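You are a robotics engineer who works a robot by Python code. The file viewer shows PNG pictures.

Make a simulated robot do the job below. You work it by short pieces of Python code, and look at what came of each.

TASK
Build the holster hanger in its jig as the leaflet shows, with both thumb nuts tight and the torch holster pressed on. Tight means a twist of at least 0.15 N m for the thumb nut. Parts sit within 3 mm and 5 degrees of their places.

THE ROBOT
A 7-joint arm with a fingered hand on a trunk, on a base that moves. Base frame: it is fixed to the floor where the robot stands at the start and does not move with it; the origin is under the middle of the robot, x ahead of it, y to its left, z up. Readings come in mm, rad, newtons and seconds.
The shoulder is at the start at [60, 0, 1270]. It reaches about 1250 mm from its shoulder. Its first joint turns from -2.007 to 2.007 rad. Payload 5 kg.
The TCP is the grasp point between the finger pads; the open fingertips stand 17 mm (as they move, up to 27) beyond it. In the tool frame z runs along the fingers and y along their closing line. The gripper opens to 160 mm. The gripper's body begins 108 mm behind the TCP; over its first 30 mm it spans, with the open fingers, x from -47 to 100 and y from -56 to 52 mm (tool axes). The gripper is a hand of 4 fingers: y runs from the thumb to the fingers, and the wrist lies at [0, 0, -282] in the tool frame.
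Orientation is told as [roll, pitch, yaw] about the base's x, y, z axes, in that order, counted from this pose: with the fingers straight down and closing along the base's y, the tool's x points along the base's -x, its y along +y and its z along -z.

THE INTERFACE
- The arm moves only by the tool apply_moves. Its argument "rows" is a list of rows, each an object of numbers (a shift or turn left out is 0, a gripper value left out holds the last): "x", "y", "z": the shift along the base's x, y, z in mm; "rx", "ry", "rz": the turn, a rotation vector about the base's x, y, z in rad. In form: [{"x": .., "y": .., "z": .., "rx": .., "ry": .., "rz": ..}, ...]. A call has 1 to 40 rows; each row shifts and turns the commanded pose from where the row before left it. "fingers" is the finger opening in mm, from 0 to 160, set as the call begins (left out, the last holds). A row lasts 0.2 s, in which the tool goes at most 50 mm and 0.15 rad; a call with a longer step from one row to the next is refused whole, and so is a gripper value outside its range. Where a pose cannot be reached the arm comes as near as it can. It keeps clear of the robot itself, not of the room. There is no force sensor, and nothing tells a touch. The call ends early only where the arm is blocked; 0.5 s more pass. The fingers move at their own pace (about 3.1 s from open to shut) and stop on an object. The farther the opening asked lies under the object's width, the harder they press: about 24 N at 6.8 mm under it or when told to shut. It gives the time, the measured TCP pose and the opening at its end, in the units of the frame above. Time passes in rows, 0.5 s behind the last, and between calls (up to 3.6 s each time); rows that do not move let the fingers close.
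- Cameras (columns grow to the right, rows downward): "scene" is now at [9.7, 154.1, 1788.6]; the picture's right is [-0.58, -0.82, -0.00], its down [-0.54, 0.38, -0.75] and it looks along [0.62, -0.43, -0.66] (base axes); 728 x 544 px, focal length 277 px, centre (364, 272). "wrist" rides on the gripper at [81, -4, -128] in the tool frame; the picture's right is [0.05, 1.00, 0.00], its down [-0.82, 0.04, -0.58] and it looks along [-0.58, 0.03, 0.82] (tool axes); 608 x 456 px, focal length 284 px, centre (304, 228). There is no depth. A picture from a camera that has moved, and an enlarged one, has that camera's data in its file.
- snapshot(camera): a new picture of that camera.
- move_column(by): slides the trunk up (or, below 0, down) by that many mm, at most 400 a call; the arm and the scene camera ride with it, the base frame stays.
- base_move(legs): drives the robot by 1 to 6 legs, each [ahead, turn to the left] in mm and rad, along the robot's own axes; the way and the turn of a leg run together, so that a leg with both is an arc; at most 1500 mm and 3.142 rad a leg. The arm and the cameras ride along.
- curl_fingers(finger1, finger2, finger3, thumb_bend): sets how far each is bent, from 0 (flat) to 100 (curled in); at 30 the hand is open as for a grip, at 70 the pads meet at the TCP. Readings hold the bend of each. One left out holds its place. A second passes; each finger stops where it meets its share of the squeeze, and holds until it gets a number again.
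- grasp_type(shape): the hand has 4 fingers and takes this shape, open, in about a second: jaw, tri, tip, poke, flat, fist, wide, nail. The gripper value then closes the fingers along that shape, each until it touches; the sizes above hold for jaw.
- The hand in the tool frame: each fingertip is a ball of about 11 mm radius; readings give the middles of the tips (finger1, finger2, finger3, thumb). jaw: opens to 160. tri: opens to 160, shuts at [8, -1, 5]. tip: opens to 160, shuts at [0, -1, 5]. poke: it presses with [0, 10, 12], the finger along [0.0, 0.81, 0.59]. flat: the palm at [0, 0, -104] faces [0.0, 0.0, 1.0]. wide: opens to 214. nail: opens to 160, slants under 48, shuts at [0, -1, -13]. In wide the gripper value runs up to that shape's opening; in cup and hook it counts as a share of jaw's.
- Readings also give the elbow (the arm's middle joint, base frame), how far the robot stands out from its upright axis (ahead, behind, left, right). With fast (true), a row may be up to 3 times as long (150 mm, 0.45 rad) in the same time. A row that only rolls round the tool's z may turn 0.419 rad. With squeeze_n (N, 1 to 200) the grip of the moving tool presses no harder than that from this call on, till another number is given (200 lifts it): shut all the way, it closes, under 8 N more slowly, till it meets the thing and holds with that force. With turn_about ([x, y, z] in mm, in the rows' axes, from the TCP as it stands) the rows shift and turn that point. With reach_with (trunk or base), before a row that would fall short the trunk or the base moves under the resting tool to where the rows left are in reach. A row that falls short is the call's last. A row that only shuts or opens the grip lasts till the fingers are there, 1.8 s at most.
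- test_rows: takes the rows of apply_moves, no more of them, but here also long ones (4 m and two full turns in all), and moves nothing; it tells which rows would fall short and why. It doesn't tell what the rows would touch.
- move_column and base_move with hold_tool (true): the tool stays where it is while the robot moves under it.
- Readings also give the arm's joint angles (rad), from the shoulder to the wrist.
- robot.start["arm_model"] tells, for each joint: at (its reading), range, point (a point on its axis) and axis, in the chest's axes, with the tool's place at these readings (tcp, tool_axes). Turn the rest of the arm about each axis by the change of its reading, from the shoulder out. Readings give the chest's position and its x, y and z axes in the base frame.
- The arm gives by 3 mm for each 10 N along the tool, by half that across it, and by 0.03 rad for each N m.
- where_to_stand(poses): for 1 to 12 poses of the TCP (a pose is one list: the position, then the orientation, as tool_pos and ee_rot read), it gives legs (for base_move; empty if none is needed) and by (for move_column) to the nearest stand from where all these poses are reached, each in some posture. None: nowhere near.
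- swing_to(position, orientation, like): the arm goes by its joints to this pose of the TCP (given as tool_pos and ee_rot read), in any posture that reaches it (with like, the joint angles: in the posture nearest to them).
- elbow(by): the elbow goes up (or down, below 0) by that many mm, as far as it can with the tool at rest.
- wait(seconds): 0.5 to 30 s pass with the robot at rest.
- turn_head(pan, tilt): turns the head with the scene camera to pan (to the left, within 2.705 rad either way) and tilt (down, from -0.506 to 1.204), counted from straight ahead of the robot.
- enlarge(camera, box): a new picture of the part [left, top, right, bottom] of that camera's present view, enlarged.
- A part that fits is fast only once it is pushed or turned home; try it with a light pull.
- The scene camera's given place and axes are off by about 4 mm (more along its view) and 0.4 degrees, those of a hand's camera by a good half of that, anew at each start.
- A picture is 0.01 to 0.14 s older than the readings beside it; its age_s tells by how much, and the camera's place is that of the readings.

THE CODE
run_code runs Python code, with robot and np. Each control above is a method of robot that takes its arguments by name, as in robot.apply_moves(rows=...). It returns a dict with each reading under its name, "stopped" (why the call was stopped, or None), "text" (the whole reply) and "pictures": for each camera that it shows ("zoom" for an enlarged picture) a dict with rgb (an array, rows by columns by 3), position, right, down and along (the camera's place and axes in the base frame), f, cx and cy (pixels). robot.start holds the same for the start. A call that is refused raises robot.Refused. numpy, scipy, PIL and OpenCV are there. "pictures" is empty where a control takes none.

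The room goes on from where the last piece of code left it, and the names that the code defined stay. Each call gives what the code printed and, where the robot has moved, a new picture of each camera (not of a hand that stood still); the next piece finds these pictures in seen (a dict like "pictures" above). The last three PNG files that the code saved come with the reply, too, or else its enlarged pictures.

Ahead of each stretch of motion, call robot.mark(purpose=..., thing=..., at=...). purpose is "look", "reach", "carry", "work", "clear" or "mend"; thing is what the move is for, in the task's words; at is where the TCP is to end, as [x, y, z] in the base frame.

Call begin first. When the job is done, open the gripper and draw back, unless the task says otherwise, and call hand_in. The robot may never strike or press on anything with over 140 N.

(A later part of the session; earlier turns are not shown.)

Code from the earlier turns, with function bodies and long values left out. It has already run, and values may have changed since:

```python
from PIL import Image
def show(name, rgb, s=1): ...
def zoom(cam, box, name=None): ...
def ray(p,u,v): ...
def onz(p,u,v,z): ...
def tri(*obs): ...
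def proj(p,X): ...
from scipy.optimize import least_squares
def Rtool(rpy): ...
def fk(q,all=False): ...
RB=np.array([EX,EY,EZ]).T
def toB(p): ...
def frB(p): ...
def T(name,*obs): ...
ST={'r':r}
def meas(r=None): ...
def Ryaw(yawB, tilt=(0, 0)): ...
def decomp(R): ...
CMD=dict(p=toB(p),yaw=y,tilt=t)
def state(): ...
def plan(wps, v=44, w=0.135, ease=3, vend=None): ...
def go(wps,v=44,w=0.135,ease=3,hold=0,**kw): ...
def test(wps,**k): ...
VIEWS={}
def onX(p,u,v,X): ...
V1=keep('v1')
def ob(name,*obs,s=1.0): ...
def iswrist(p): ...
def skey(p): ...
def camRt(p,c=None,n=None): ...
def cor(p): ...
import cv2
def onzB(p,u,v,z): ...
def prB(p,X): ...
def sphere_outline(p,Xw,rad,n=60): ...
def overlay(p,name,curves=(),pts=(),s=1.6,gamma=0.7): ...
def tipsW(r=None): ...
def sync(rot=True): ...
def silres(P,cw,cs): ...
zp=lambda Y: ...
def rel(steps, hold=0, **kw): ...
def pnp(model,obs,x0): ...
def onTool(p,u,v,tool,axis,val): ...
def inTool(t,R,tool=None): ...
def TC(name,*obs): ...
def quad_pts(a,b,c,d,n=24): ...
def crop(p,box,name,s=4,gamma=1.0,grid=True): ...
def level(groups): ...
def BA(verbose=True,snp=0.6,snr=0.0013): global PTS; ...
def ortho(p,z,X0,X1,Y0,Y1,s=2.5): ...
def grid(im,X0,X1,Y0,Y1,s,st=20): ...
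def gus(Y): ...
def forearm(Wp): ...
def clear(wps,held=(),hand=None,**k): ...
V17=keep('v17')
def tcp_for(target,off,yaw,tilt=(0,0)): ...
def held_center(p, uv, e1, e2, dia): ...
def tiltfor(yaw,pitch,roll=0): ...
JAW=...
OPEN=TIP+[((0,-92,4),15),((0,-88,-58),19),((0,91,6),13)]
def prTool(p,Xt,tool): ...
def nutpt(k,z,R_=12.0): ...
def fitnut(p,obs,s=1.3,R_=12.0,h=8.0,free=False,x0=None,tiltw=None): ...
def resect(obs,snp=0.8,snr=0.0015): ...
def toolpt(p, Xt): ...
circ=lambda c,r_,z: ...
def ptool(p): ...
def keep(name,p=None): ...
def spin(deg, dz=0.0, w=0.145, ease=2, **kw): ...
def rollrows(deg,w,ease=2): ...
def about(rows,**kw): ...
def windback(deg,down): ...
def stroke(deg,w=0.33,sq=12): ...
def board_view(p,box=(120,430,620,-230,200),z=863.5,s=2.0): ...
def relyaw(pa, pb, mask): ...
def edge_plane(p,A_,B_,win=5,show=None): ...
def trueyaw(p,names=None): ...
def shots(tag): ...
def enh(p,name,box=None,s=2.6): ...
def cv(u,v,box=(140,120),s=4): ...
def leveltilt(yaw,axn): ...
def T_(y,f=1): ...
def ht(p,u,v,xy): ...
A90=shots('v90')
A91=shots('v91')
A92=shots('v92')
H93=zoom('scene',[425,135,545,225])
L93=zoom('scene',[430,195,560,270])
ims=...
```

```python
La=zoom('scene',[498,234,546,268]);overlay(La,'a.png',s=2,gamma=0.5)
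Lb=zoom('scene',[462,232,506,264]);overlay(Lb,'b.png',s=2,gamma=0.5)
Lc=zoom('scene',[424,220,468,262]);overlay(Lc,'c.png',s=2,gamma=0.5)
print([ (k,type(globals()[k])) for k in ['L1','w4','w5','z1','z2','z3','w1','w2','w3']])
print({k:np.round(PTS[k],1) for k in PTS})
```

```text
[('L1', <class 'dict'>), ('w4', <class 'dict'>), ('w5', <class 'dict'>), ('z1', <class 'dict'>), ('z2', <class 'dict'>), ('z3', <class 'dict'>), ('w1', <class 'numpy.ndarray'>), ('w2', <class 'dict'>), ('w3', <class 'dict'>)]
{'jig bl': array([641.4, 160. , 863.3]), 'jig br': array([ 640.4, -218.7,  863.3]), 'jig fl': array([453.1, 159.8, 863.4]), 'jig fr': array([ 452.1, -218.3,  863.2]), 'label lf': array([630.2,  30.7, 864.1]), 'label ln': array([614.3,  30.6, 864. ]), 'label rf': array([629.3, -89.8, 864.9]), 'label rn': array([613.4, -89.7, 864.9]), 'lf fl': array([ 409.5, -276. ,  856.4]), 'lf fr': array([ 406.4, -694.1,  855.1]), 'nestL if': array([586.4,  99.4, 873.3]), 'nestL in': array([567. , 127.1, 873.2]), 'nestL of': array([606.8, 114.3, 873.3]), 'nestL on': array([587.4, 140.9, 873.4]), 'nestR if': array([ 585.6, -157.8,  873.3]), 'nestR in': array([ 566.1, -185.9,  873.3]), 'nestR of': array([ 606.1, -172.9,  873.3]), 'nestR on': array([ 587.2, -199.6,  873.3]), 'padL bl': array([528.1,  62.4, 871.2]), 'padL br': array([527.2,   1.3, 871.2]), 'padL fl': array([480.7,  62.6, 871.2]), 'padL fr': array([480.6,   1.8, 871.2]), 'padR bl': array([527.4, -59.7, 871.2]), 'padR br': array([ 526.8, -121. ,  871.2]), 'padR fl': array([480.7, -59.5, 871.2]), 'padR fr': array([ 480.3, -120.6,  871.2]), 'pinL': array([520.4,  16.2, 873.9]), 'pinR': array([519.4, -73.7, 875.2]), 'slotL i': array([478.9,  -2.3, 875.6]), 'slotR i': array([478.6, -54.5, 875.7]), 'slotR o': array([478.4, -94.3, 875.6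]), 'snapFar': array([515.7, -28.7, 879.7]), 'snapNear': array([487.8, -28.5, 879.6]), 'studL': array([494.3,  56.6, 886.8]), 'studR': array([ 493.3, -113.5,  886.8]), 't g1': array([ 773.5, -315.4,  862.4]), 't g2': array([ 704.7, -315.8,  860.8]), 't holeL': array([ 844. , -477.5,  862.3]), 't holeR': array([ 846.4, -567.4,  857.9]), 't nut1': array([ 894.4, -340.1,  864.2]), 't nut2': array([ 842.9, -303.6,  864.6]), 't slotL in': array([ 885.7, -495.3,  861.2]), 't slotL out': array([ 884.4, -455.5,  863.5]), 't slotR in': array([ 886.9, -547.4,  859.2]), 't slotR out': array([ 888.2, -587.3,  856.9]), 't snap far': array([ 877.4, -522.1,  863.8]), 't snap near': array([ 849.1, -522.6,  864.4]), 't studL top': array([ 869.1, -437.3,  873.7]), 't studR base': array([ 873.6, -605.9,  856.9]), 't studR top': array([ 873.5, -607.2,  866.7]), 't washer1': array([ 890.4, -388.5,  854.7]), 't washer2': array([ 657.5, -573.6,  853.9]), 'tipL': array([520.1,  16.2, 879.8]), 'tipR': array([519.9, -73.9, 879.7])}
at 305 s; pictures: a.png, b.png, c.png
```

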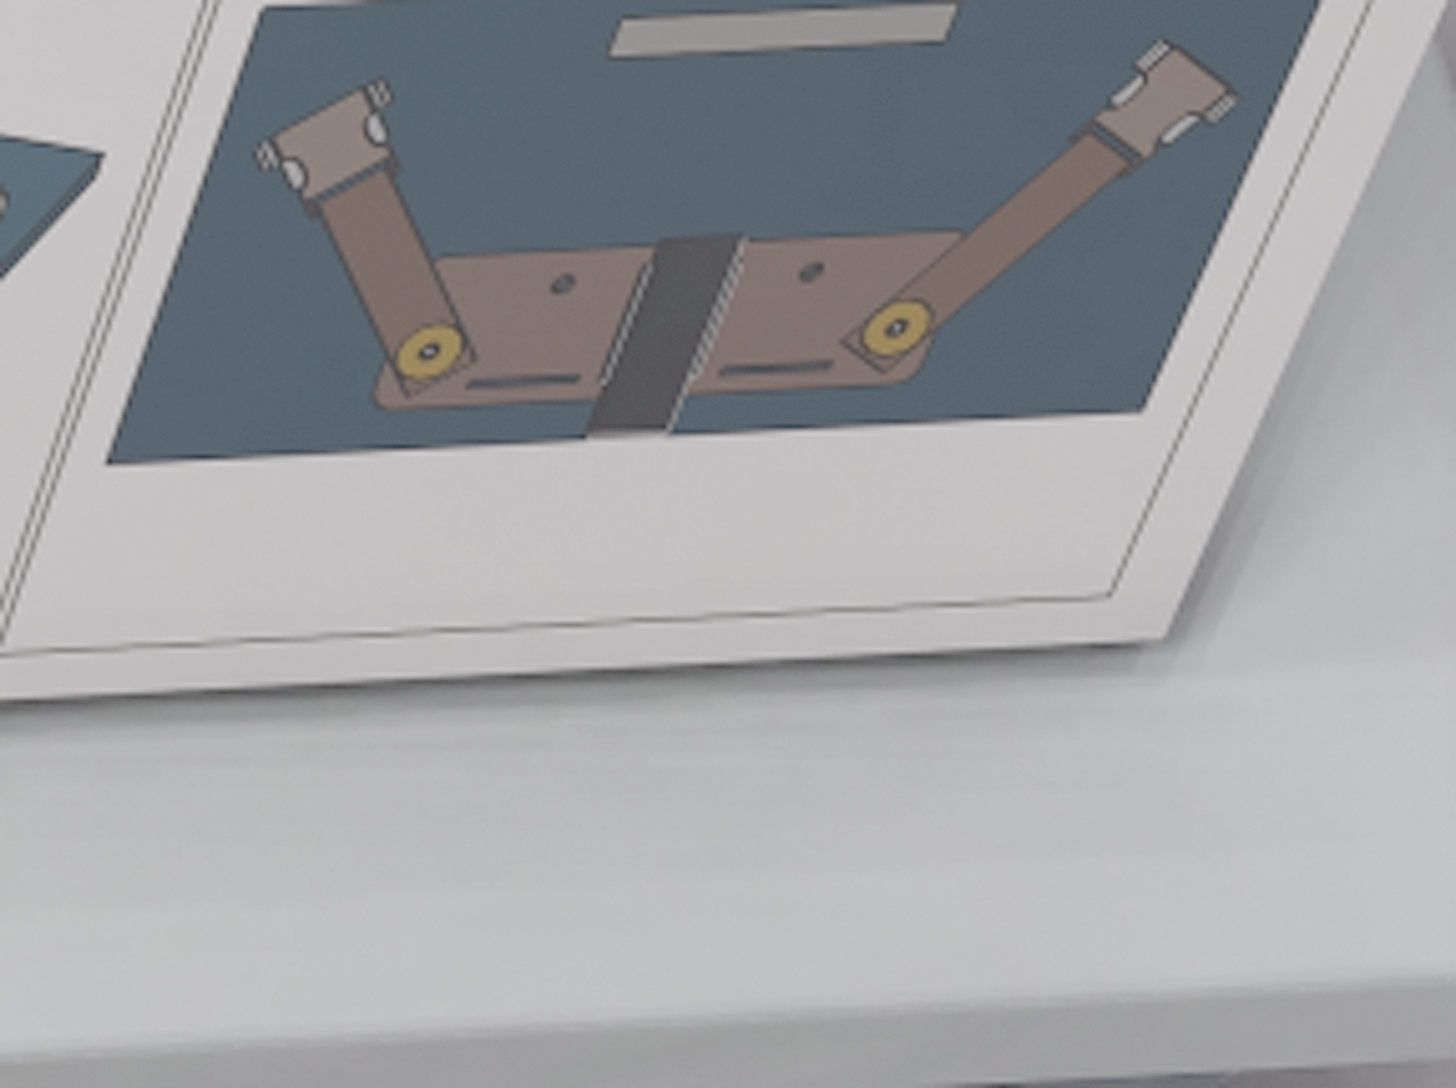

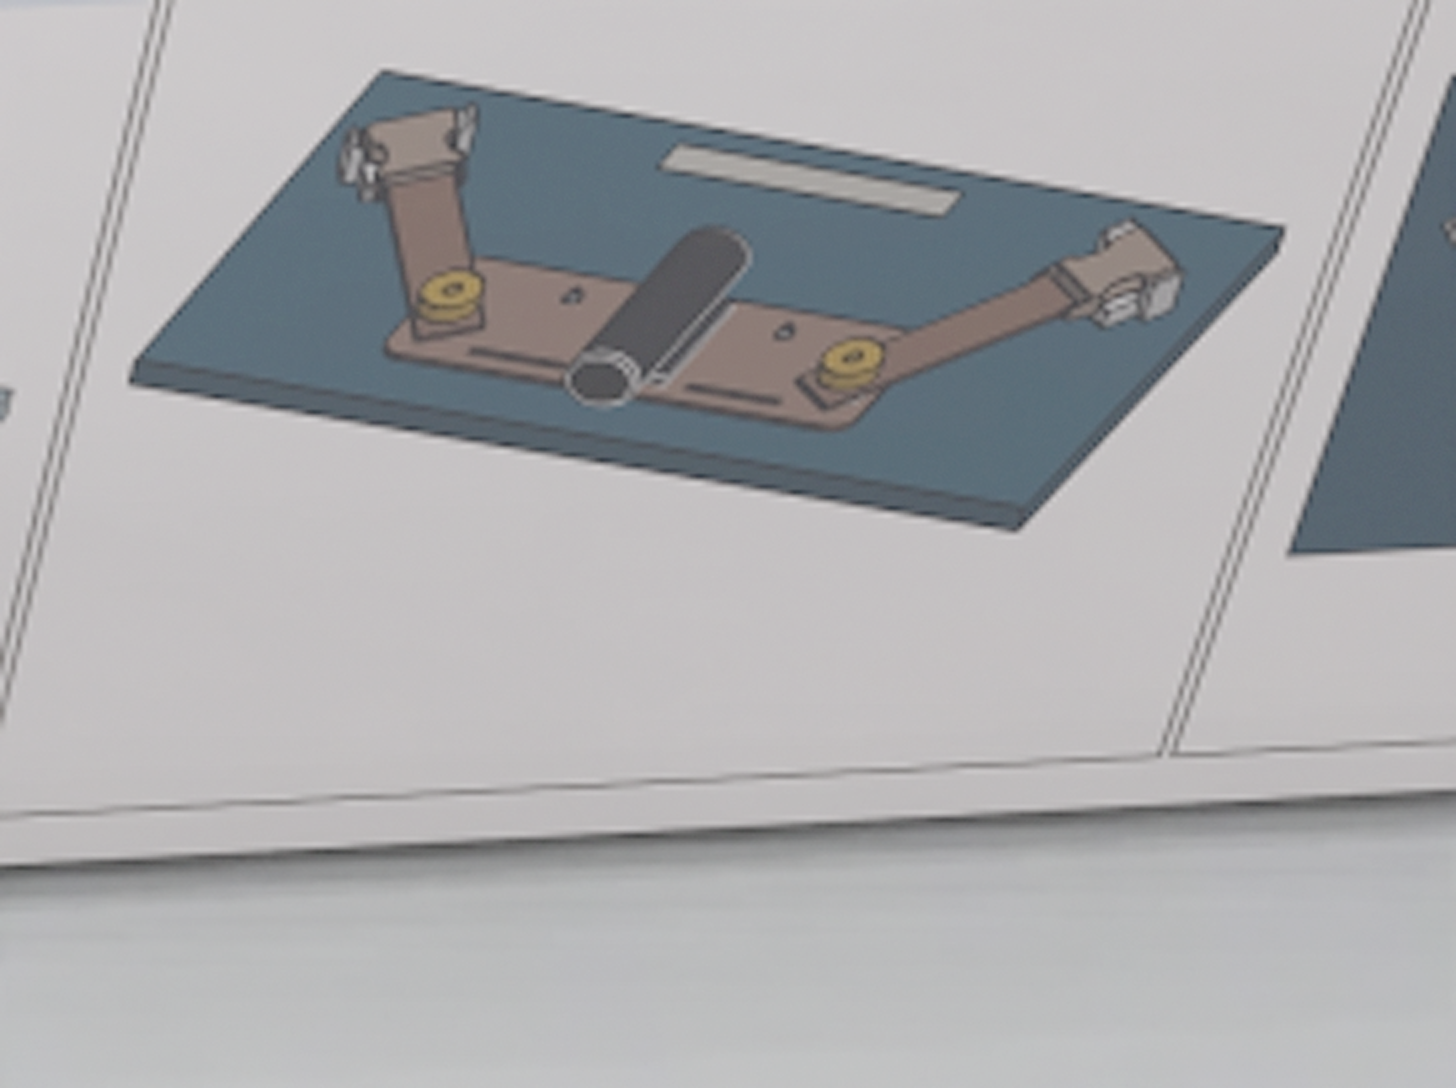

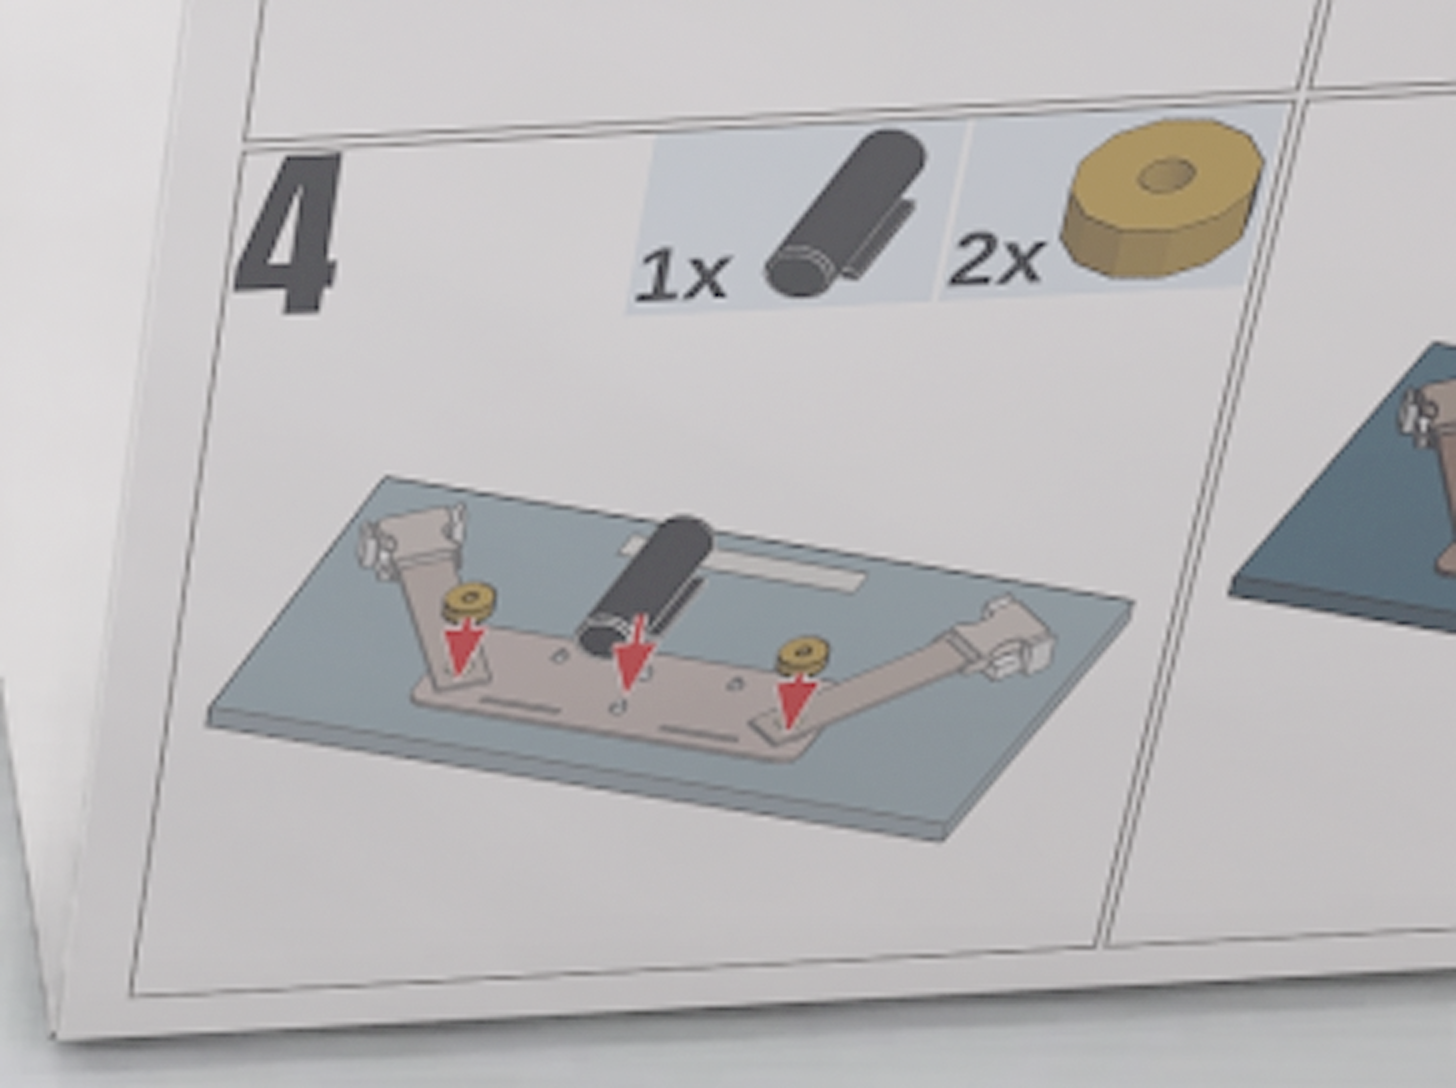

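```python
src=np.array([(107,464),(1143,411),(263,8),(608,58),(944,42),(621,18),(957,3),(429,351),(896,328),(563,284),(811,271),(580,378),(720,373),(832,364)],float)
names=['jig fl','jig fr','jig bl','label ln','label rn','label lf','label rf','studL','studR','tipL','tipR','slotL i','slotR i','slotR o']
dst=np.array([PTS[k][:2] for k in names])
Hm,_=cv2.findHomography(src,dst,0)
def hm(u,v): q=Hm@[u,v,1];return q[:2]/q[2]
print(np.array([hm(*s) for s in src])-dst)
for n_,q in dict(tube_far_l=(661,239),tube_far_r=(743,236),tube_near_l=(587,437),tube_near_r=(670,433),base_far_l=(648,264),base_near_l=(601,384),base_far_r=(742,259),base_near_r=(691,378),plate_far=(800,239),plate_near=(780,388)).items(): print(n_,hm(*q))
La2=zoom('scene',[515,239,526,250]);overlay(La2,'a.png',s=1.5,gamma=0.45)
enh(VIEWS['v17b'],'b.png',(0,100,440,340),3.2)
enh(VIEWS['v1a'],'c.png',(150,130,380,440),3.4)
```

```text
[[ 0.09  0.14]
 [-0.61 -0.07]
 [-0.05  0.35]
 [-0.44 -0.62]
 [ 0.22 -0.34]
 [-0.06 -0.09]
 [ 0.25  0.45]
 [-0.03 -0.1 ]
 [ 0.16  0.29]
 [-0.16  0.04]
 [-0.03  0.4 ]
 [ 0.25 -0.58]
 [-0.52  0.39]
 [ 0.94 -0.25]]
tube_far_l [536.85 -13.67]
tube_far_r [536.31 -43.43]
tube_near_l [453.46 -13.6 ]
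tube_near_r [453.21 -43.94]
base_far_l [526.51 -12.32]
base_near_l [476.11 -11.47]
base_far_r [526.54 -46.26]
base_near_r [476.6  -44.03]
plate_far [533.76 -64.87]
plate_near [470.17 -78.58]
at 305 s; pictures: a.png, b.png, c.png
```

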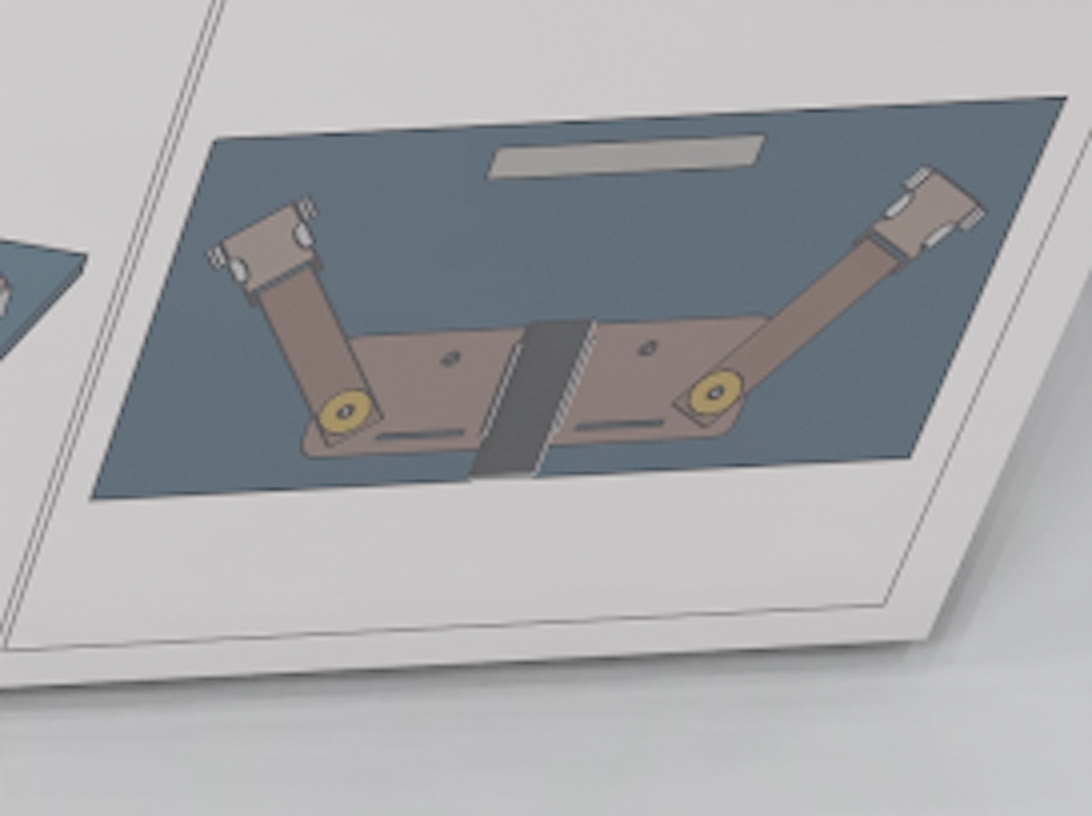

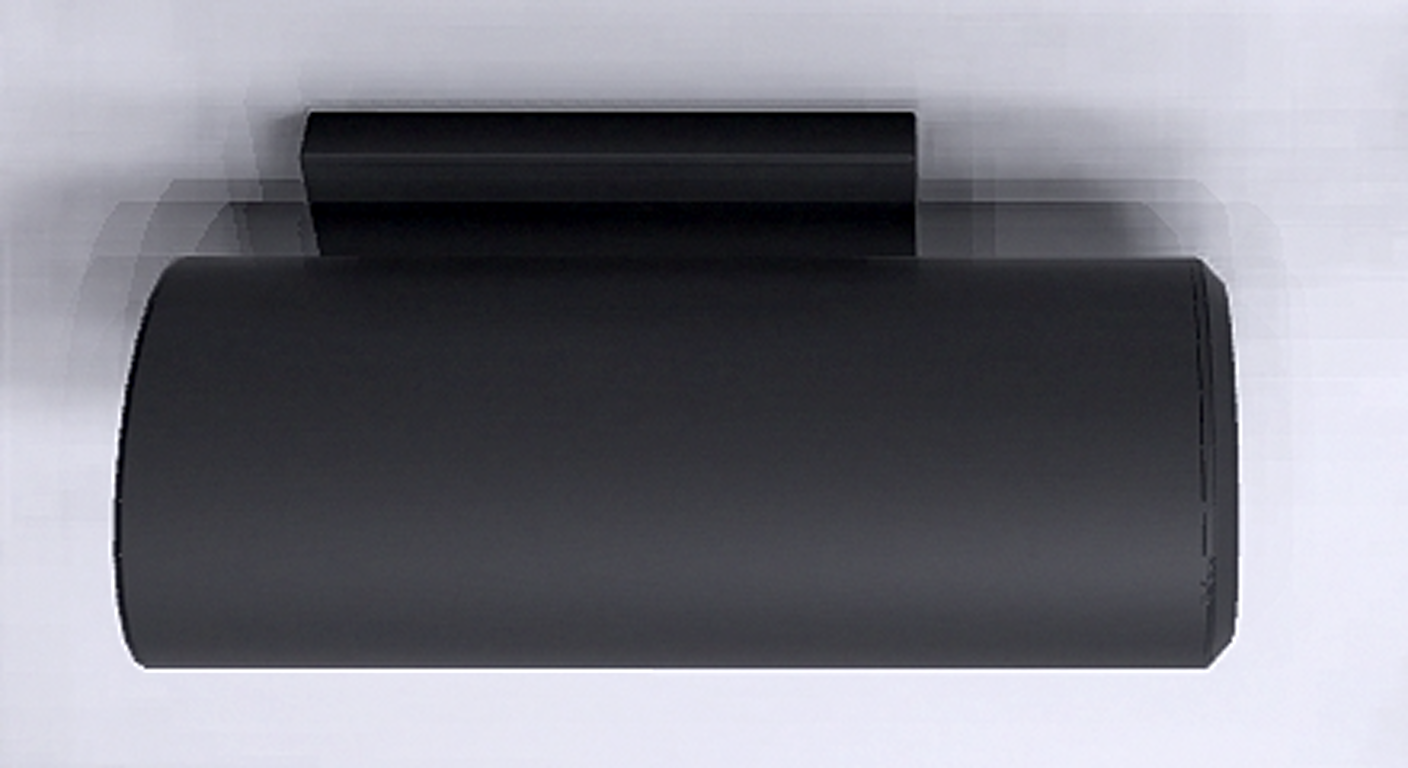

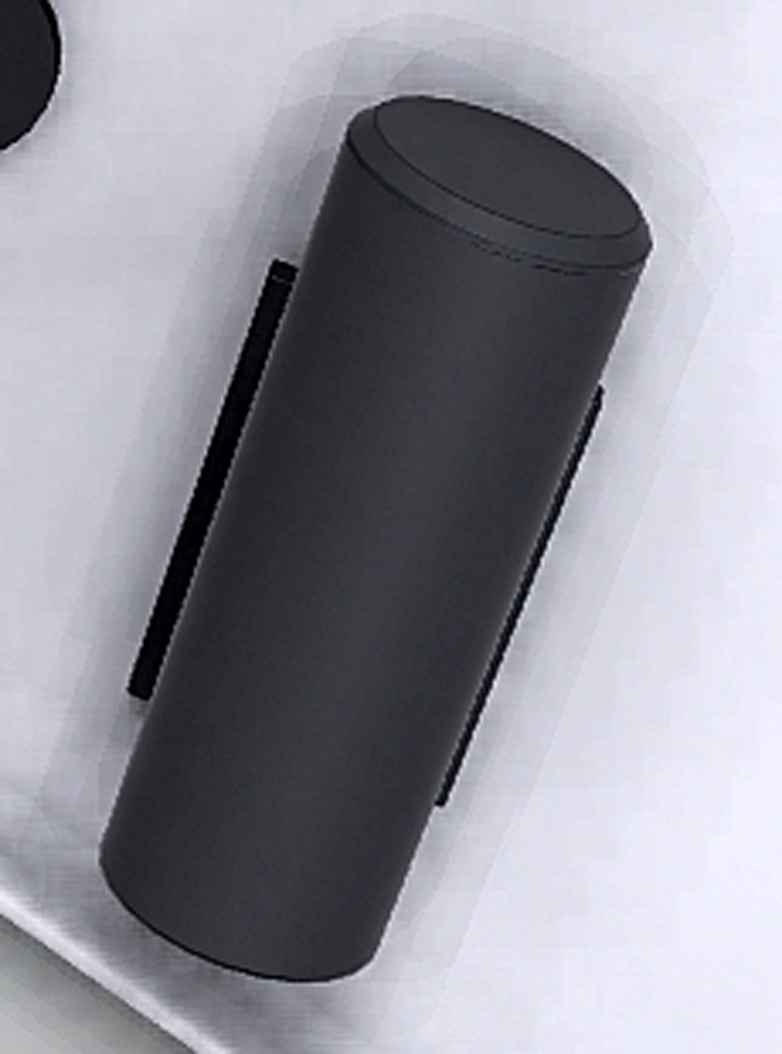

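```python
from scipy.spatial import ConvexHull
def hpt(pose,s,w,z):
    a=np.radians(pose[2]);e=np.array([np.cos(a),np.sin(a),0]);n=np.array([-np.sin(a),np.cos(a),0])
    return np.array([pose[0],pose[1],pose[3]])+np.multiply.outer(s,e)+np.multiply.outer(w,n)+np.multiply.outer(z,[0,0,1.])
def prBs(p,X):
    R1,o1=camRt(p);Xb=np.array([frB(x) for x in X]) if False else (RB@np.asarray(X).T).T
    return np.array([prB(p,x) for x in X])
th=np.linspace(0,2*np.pi,48,endpoint=False)
def tube_pts(pose,G):
    R_,zc,sa,sb,ch=G['R'],G['zc'],G['sa'],G['sb'],2.2
    return np.r_[hpt(pose,0*th+sa,R_*np.cos(th),zc+R_*np.sin(th)),hpt(pose,0*th+sb-ch,R_*np.cos(th),zc+R_*np.sin(th)),hpt(pose,0*th+sb,(R_-ch)*np.cos(th),zc+(R_-ch)*np.sin(th))]
def silres2(p,X,obs):
    q=prBs(p,X);h=ConvexHull(q);return np.array([(h.equations[:,:2]@o+h.equations[:,2]).max() for o in obs])
A_=VIEWS['v17b'];B_=VIEWS['v1a']
ca=lambda u,v:np.array([u/3.2,100+v/3.2]);cb=lambda u,v:np.array([150+u/3.4,130+v/3.4])
silA=[ca(*x) for x in [(300,256),(700,257),(1100,258),(300,668),(700,668),(1100,668),(114,520),(120,420),(140,310),(120,615),(1239,500),(1234,350),(1237,610),(1215,272),(1222,655)]]
silB=[cb(*x) for x in [(315,235),(230,475),(125,780),(610,345),(500,630),(405,880),(150,920),(230,966),(320,980),(450,99),(540,135),(615,185)]]
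def res(x):
    pA=np.r_[x[0:3],851.5];pB=np.r_[x[3:6],851.5];G=dict(R=x[6],zc=x[7],sa=x[8],sb=x[9]);L,W,T=x[10:13]
    e=[silres2(A_,tube_pts(pA,G),silA),silres2(B_,tube_pts(pB,G),silB)]
    for (s,w,z),o in [((-L/2,W/2,0),ca(311,111)),((L/2,W/2,0),ca(916,113)),((-L/2,W/2,T),ca(300,155)),((L/2,W/2,T),ca(917,156))]: e.append(prB(A_,hpt(pA,s,w,z))-o)
    for (s,w,z),o in [((L/2,-W/2,0),cb(277,259)),((L/2,-W/2,T),cb(270,277)),((-L/2,-W/2,T),cb(127,694)),((L/2,W/2,T),cb(604,399)),((-L/2,W/2,T),cb(444,807))]: e.append(prB(B_,hpt(pB,s,w,z))-o)
    e.append((x[0:3]-x[3:6])/[3,3,1.5])
    return np.concatenate(e)
sol=least_squares(res,[716,-592,106,716,-592,106,15,22,-35,48,50,34,5]);print(sol.x,np.sqrt((sol.fun**2).mean()));print(np.round(sol.fun,1))
```

```text
[ 774.89 -582.94  102.6   718.59 -586.96  108.76   13.7    42.17  -23.83
   50.99   49.64  -33.43    4.6 ] 5.988776401463176
[-0.7 -3.5 -6.3 -3.1 -0.9  1.3 -2.2 -2.  -0.6 -2.  -6.7 -5.9 -7.3 -6.9
 -2.   2.9  4.1  4.9  1.2  0.6  0.5  4.   4.6  4.1 14.8 12.6 11.6 -4.1
  6.2 -6.5  1.7 -3.8  6.6 -7.3  2.4  2.2 -5.9  2.8 -6.4  3.9 -5.1 -3.3
 -7.4 -1.7 -7.3 18.8  1.3 -4.1]
at 305 s; pictures: none, as the robot has not moved
```

```python
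def res(x):
    pA=np.r_[x[0:3],851.5];pB=np.r_[x[3:6],851.5];G=dict(R=x[6],zc=x[7],sa=x[8],sb=x[9]);L,W,T=x[10:13]
    e=[silres2(A_,tube_pts(pA,G),silA),silres2(B_,tube_pts(pB,G),silB)]
    for (s,w,z),o in [((-L/2,W/2,0),ca(311,111)),((L/2,W/2,0),ca(916,113)),((-L/2,W/2,T),ca(300,155)),((L/2,W/2,T),ca(917,156))]: e.append(prB(A_,hpt(pA,s,w,z))-o)
    for (s,w,z),o in [((L/2,W/2,0),cb(277,259)),((L/2,W/2,T),cb(270,277)),((-L/2,W/2,T),cb(127,694)),((L/2,-W/2,T),cb(604,399)),((-L/2,-W/2,T),cb(444,807))]: e.append(prB(B_,hpt(pB,s,w,z))-o)
    e.append((x[0:3]-x[3:6])/[3,3,1.5])
    return np.concatenate(e)
sol=least_squares(res,[716,-592,106,716,-592,106,15,22,-35,48,50,34,5]);print(sol.x,np.sqrt((sol.fun**2).mean()));print(np.round(sol.fun,1))
```

```text
[ 805.57 -574.89  100.85  719.87 -588.82  108.35   15.35   21.14  -34.99
   50.03   49.85   34.96    5.19] 4.341961744444388
[ 0.6  0.2 -0.2  0.3  0.4  0.5  0.2  0.7  1.8  0.1 -0.2  0.1 -0.1  1.1
  1.6 -0.6  0.2  0.3 -1.1 -0.9 -0.4 -2.3 -1.2 -1.   0.4 -1.4 -1.6 -0.
 -1.9 -0.1 -2.7 -0.   0.3 -0.8 -0.2  0.6 -0.7  1.  -0.6  1.1  0.3 -1.3
  0.4 -0.8 -0.  28.6  4.6 -5. ]
at 305 s; pictures: none, as the robot has not moved
```

```python
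GH=dict(R=15.2,zc=21.0,sa=-35.0,sb=49.5)
for nm_,p,pts_ in [('v1a',B_,[(470,78),(666,252)]),('v17b',A_,[(1388-760,185),(1400-760,405)])]:
    print(nm_,[onzB(p,u/1.25,v/1.25,858.5) for u,v in pts_])
cs_=lambda u,v:np.array([u/1.6,v/1.6])
sil=[cs_(*x) for x in [(500,264),(570,253),(650,238),(682,265),(672,308),(600,325),(500,342),(470,345),(454,310),(462,277)]]
def res(x):
    P_=np.r_[x,851.5]
    return np.r_[silres2(H93,tube_pts(P_,GH),sil),prB(H93,hpt(P_,25,17.5,0))-cs_(524,365),prB(H93,hpt(P_,-25,17.5,0))-cs_(637,345)]
s_=least_squares(res,[800,-590,100]);print(s_.x,np.round(s_.fun,1))
print('ribs now',onzB(H93,309/1.6,232/1.6,858.5),onzB(H93,403/1.6,362/1.6,858.5))
print('right rim',onzB(H93,695/1.6,115/1.6,864),onzB(H93,752/1.6,350/1.6,864),'far rim',onzB(H93,100/1.6,110/1.6,864),onzB(H93,660/1.6,106/1.6,864))
for k in ['v40h','v41h']: print(k,onzB(VIEWS[k],(348 if k=='v40h' else 1087-760)/1.25,(778-570 if k=='v40h' else 766-570)/1.25,872.5))
overlay(V1,'a.png',s=2);overlay(V17,'b.png',s=2)
```

```text
v1a [array([ 701.68, -500.05,  858.5 ]), array([ 771.34, -500.43,  858.5 ])]
v17b [array([ 770.83, -499.51,  858.5 ]), array([ 850.03, -471.71,  858.5 ])]
[ 802.88 -591.11   98.91] [ 0.2 -0.7 -0.2 -0.6  0.2  0.7  0.1  1.   1.   1.5 -1.   0.9 -2.1  0.8]
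ribs now [ 851.99 -488.95  858.5 ] [ 780.94 -515.48  858.5 ]
right rim [ 901.49 -666.08  864.  ] [ 774.01 -659.58  864.  ] far rim [ 919.12 -407.93  864.  ] [ 907.41 -652.03  864.  ]
v40h [ 794.7  -542.83  872.5 ]
v41h [ 793.67 -541.71  872.5 ]
at 305 s; pictures: a.png, b.png
```

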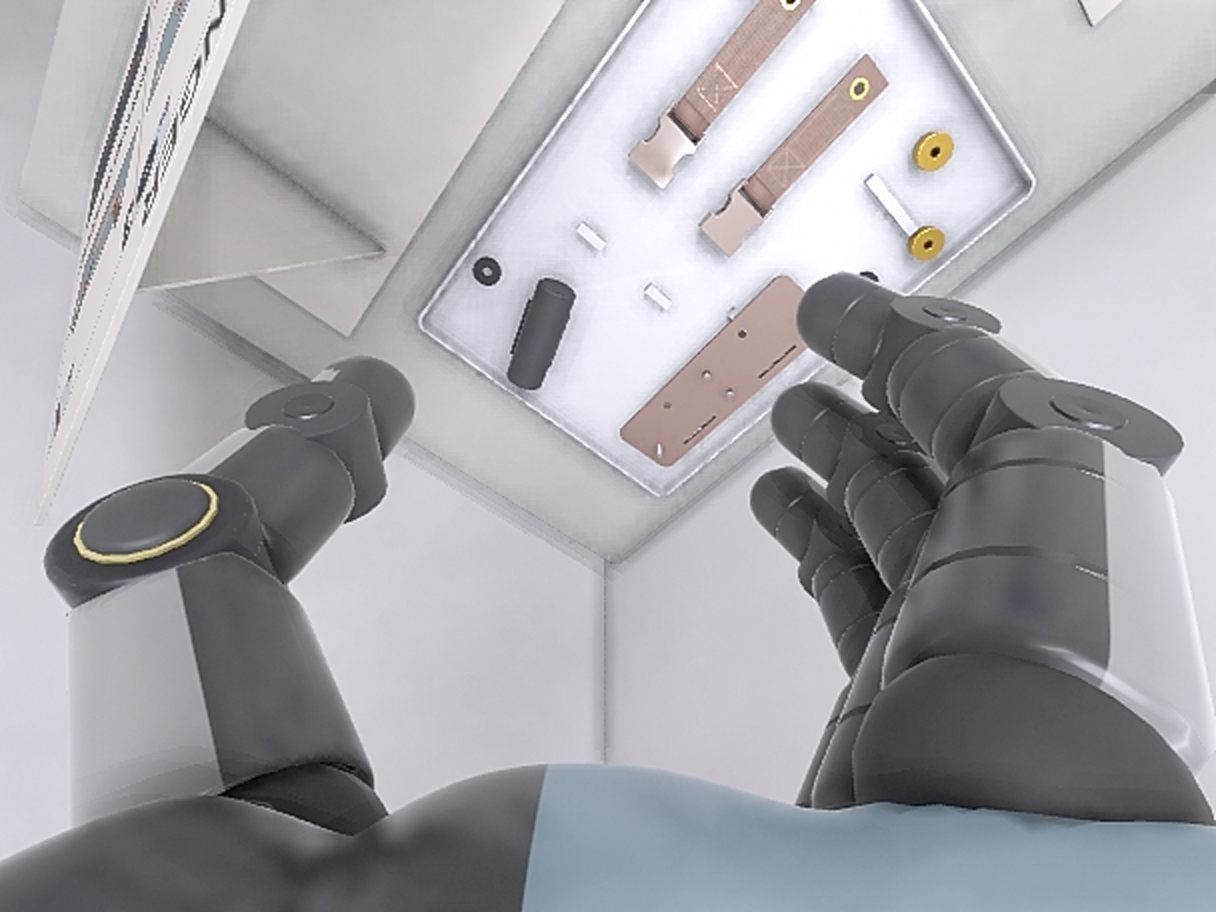

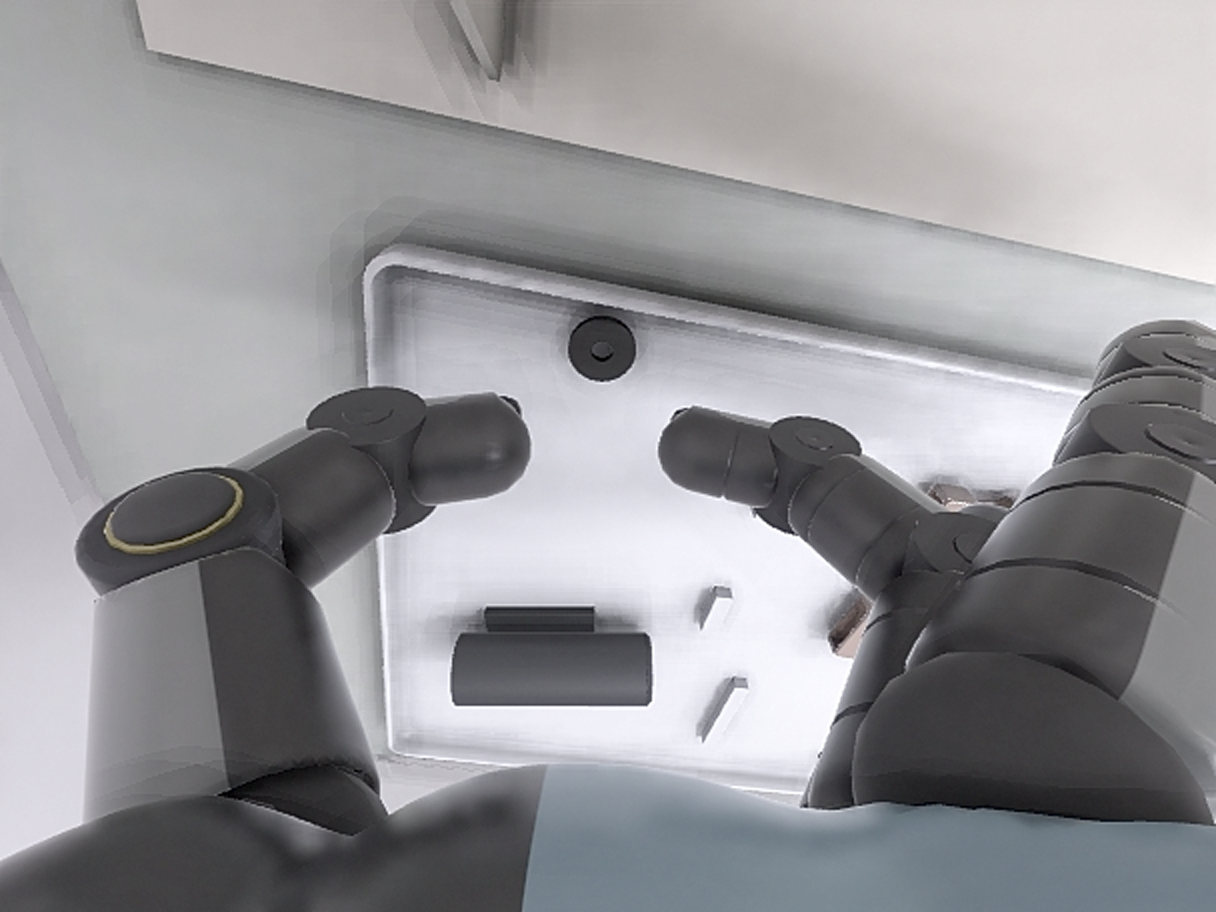

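```python
HP=np.array([802.3,-591.1,98.9,851.5]);yH=98.9-360
S_GRIP=3.0;ZG=9.0
gH=hpt(HP,S_GRIP,0,GH['zc']+ZG);print(gH)
hovH=tuple(gH+[0,0,45])+(yH,)
p_save=CMD['p'].copy()
CMD['p']=p_save+[0,0,50]
JAW2=JAW+[((x,y,z),r_) for x in (-30,0,30) for (y,z,r_) in [(38,6,12),(55,-15,14),(66,-55,15)]]+[((0,-40,4),14),((0,-56,-18),16),((0,-68,-58),19)]
for wp in [[(530,10,1040,-255),(620,-150,1090,-257),(705,-300,1085,-259),(785,-520,1010,-261),hovH],
           [(535,5,1030,-255),(630,-150,1070,-257),(715,-300,1060,-259),(785,-520,1000,-261),hovH]]:
    clear(wp,hand=JAW2)
rows,P=plan(wp)
print(robot.test_rows(rows=[dict(z=50.)]+rows)['text'])
CMD['p']=p_save
```

```text
[ 801.84 -588.14  881.5 ]
21 rows {'hanger leaflet': (38, [658.0, -214.0, 1089.0, -258.0], (30, 66, -55)), 'strap leaflet': (75, [680.0, -252.0, 1087.0, -258.0], (0, -56, -18)), 'back wall': (60, [802.0, -588.0, 926.0, -261.0], (0, -68, -58)), 'side wall': (82, [802.0, -588.0, 926.0, -261.0], (81, -4, -128))}
21 rows {'hanger leaflet': (39, [668.0, -212.0, 1068.0, -258.0], (30, 66, -55)), 'strap leaflet': (57, [689.0, -248.0, 1065.0, -258.0], (0, -56, -18)), 'back wall': (60, [802.0, -588.0, 926.0, -261.0], (0, -68, -58)), 'side wall': (82, [802.0, -588.0, 926.0, -261.0], (81, -4, -128))}
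every row is in reach
fingertips at the last pose, as now bent (base frame): [[888.0, -295.0, 940.0], [952.0, -217.0, 922.0], [854.0, -245.0, 941.0], [997.0, -187.0, 924.0]]
at 305 s; pictures: scene, wrist
```

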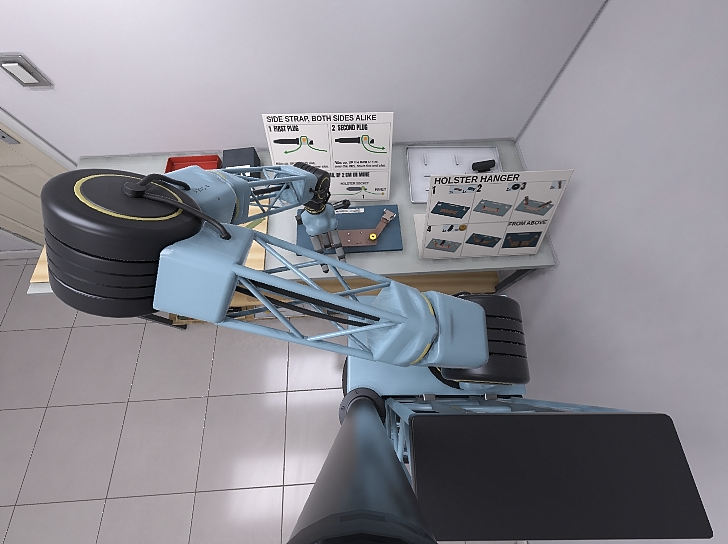

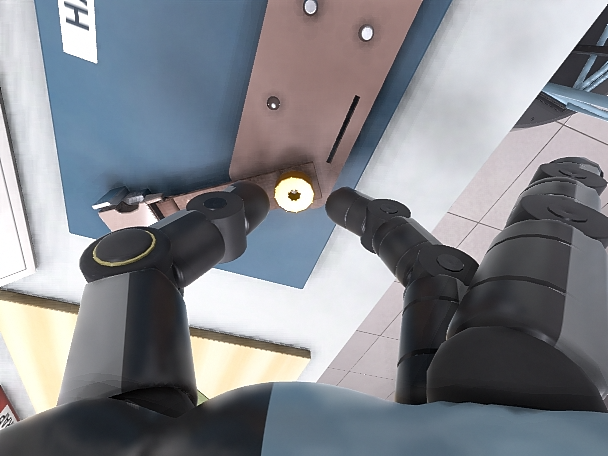

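```python
robot.mark(purpose='clear',thing='left thumb nut',at=list(frB(CMD['p']+[4,-8,52])))
r=go([tuple(CMD['p']+[4,-8,52])+(CMD['yaw'],)],v=22,ease=2,fingers=60)
r=robot.grasp_type(shape='jaw');ST['r']=r;state()
V94=keep('v94');V94a=keep('v94a',zoom('wrist',[200,0,420,165]));V94b=keep('v94b',zoom('wrist',[100,110,360,305]))
overlay(V94a,'a.png',s=1.8);overlay(V94b,'b.png',s=1.8)
```

```text
meas [496.08  48.03 961.1 ] yaw -253.26 tilt [0.24 0.19] | cmd [496.53  48.24 960.2 ] -253.60 [0. 0.] | grip 59.3 stop None t 306.4
 q [-1.531, 0.97, -1.065, 2.19, 1.265, 0.862, 2.405] tips [[30.0, 122.4, -11.4], [-0.6, 39.9, 5.6], [-29.7, 122.7, -13.0], [-0.1, -42.0, 3.7]] bend [3.0, 55.0, 2.0, 55.0] chest z 1269.3
meas [497.3   50.45 961.3 ] yaw -253.26 tilt [0.24 0.19] | cmd [496.53  48.24 960.2 ] -253.60 [0. 0.] | grip 159.4 stop None t 307.3
 q [-1.531, 0.97, -1.066, 2.189, 1.264, 0.864, 2.409] tips [[29.8, 92.1, 5.8], [0.1, 86.8, 7.0], [-30.2, 95.4, 5.1], [-0.4, -90.1, 5.6]] bend [29.0, 32.0, 27.0, 31.0] chest z 1269.4
at 307 s; pictures: scene, wrist, a.png, b.png
```

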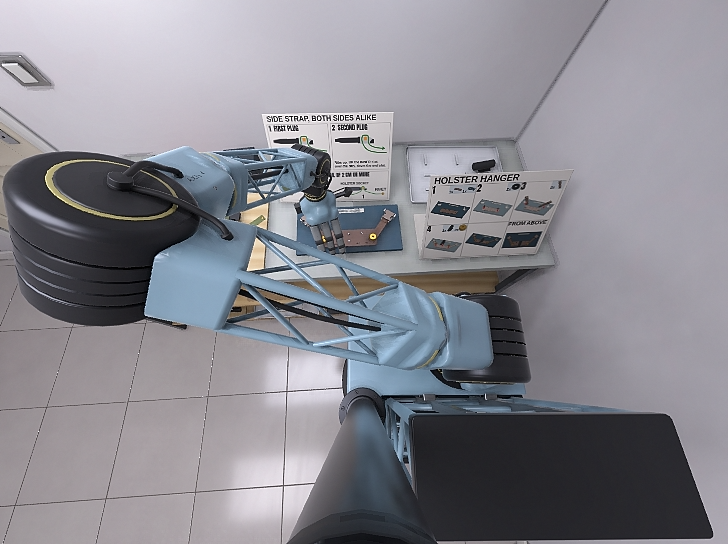

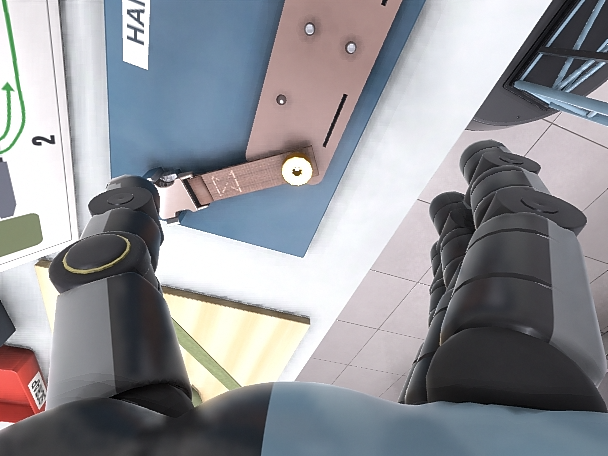

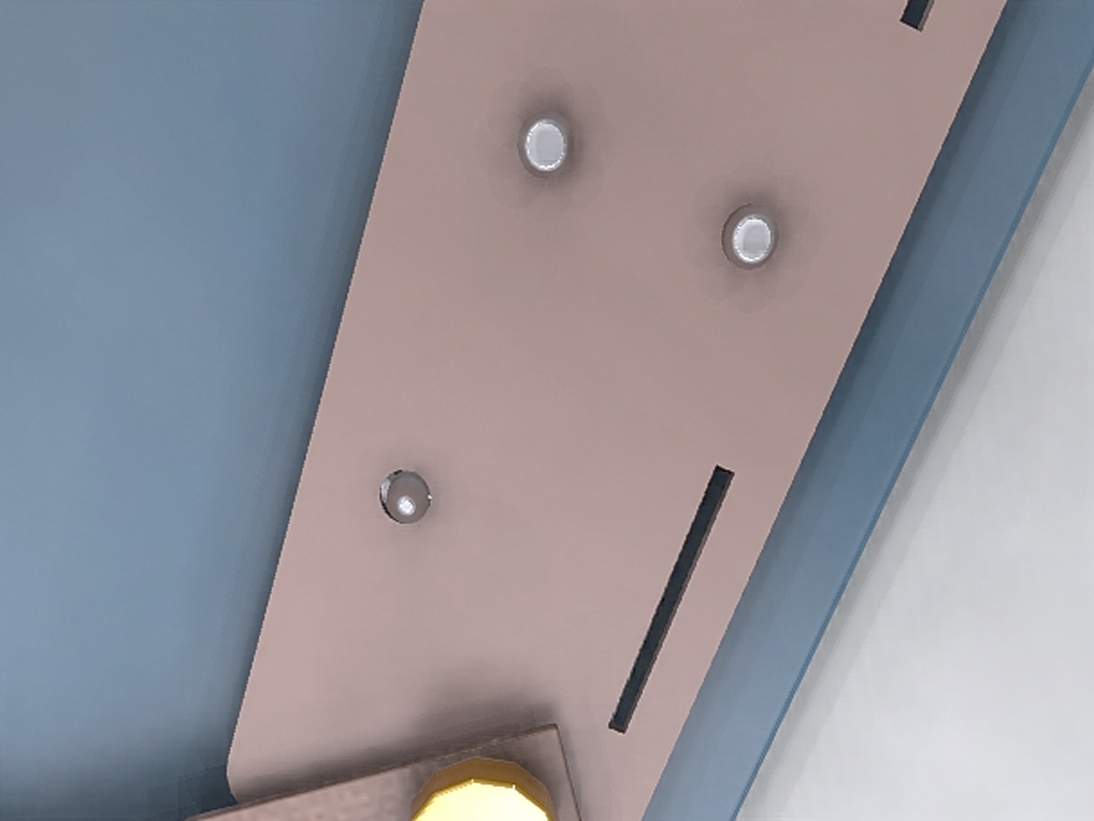

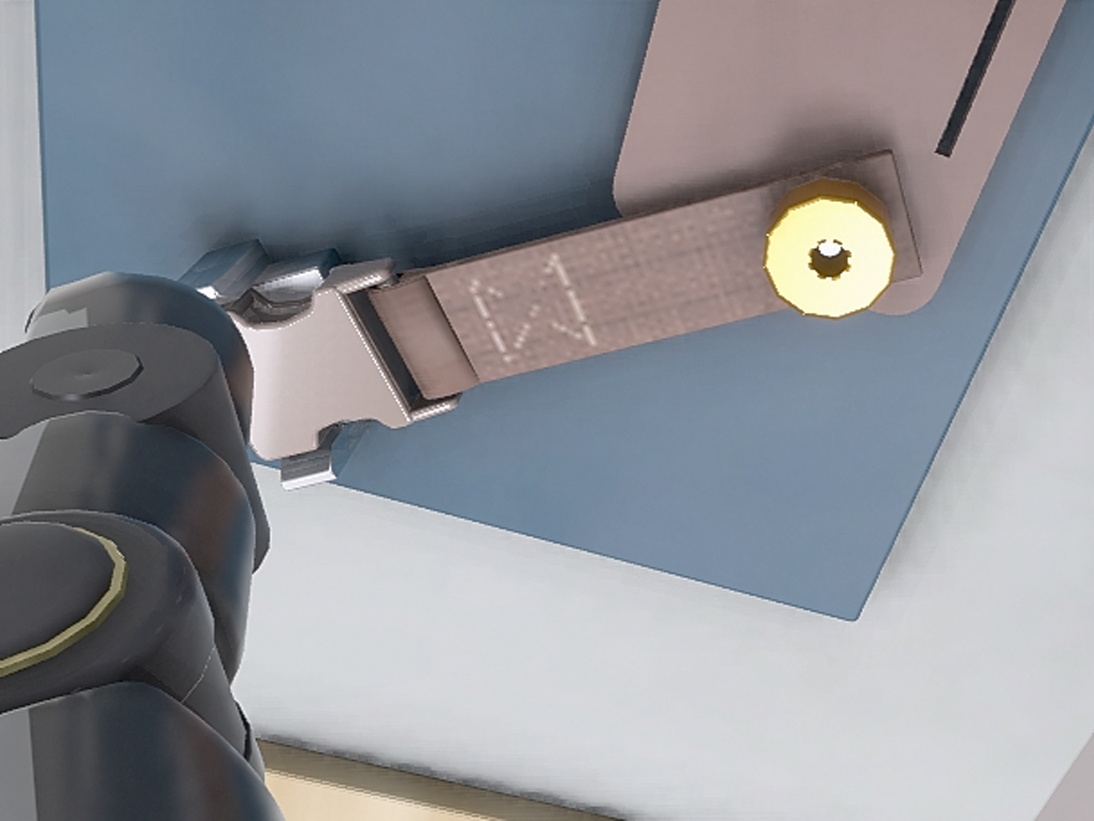

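```python
wp=[(540,5,1035,-255),(635,-140,1085,-257),(720,-300,1080,-259),(787,-520,1005,-261),hovH]
clear(wp,hand=OPEN);clear(wp,hand=JAW2)
robot.mark(purpose='reach',thing='torch holster',at=list(frB(gH)))
r=go(wp,fingers=56)
V95=keep('v95');V95a=keep('v95a',zoom('wrist',[190,90,410,255]))
overlay(V95a,'a.png',curves=[prBs(V95a,tube_pts(HP,GH))],s=1.8,gamma=0.55)
```

```text
21 rows {'hanger leaflet': (1, [677.0, -212.0, 1084.0, -258.0], (30, 124, -14)), 'strap leaflet': (19, [687.0, -230.0, 1083.0, -258.0], (0, -92, 4)), 'back wall': (40, [802.0, -588.0, 926.0, -261.0], (0, -88, -58)), 'side wall': (82, [802.0, -588.0, 926.0, -261.0], (81, -4, -128))}
21 rows {'hanger leaflet': (52, [677.0, -212.0, 1084.0, -258.0], (30, 66, -55)), 'strap leaflet': (59, [687.0, -230.0, 1083.0, -258.0], (0, -56, -18)), 'back wall': (60, [802.0, -588.0, 926.0, -261.0], (0, -68, -58)), 'side wall': (82, [802.0, -588.0, 926.0, -261.0], (81, -4, -128))}
meas [ 800.95 -587.86  927.9 ] yaw -260.82 tilt [ 0.13 -0.09] | cmd [ 801.84 -588.14  926.5 ] -261.10 [0. 0.] | grip 55.8 stop None t 312.2
 q [-0.168, 1.276, -1.014, 1.365, 1.127, 1.122, 1.915] tips [[29.9, 39.6, 6.5], [-0.4, 37.5, 5.9], [-30.6, 37.9, 7.0], [0.6, -41.3, 3.9]] bend [56.0, 56.0, 56.0, 56.0] chest z 1270.1
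at 312 s; pictures: scene, wrist, a.png
```

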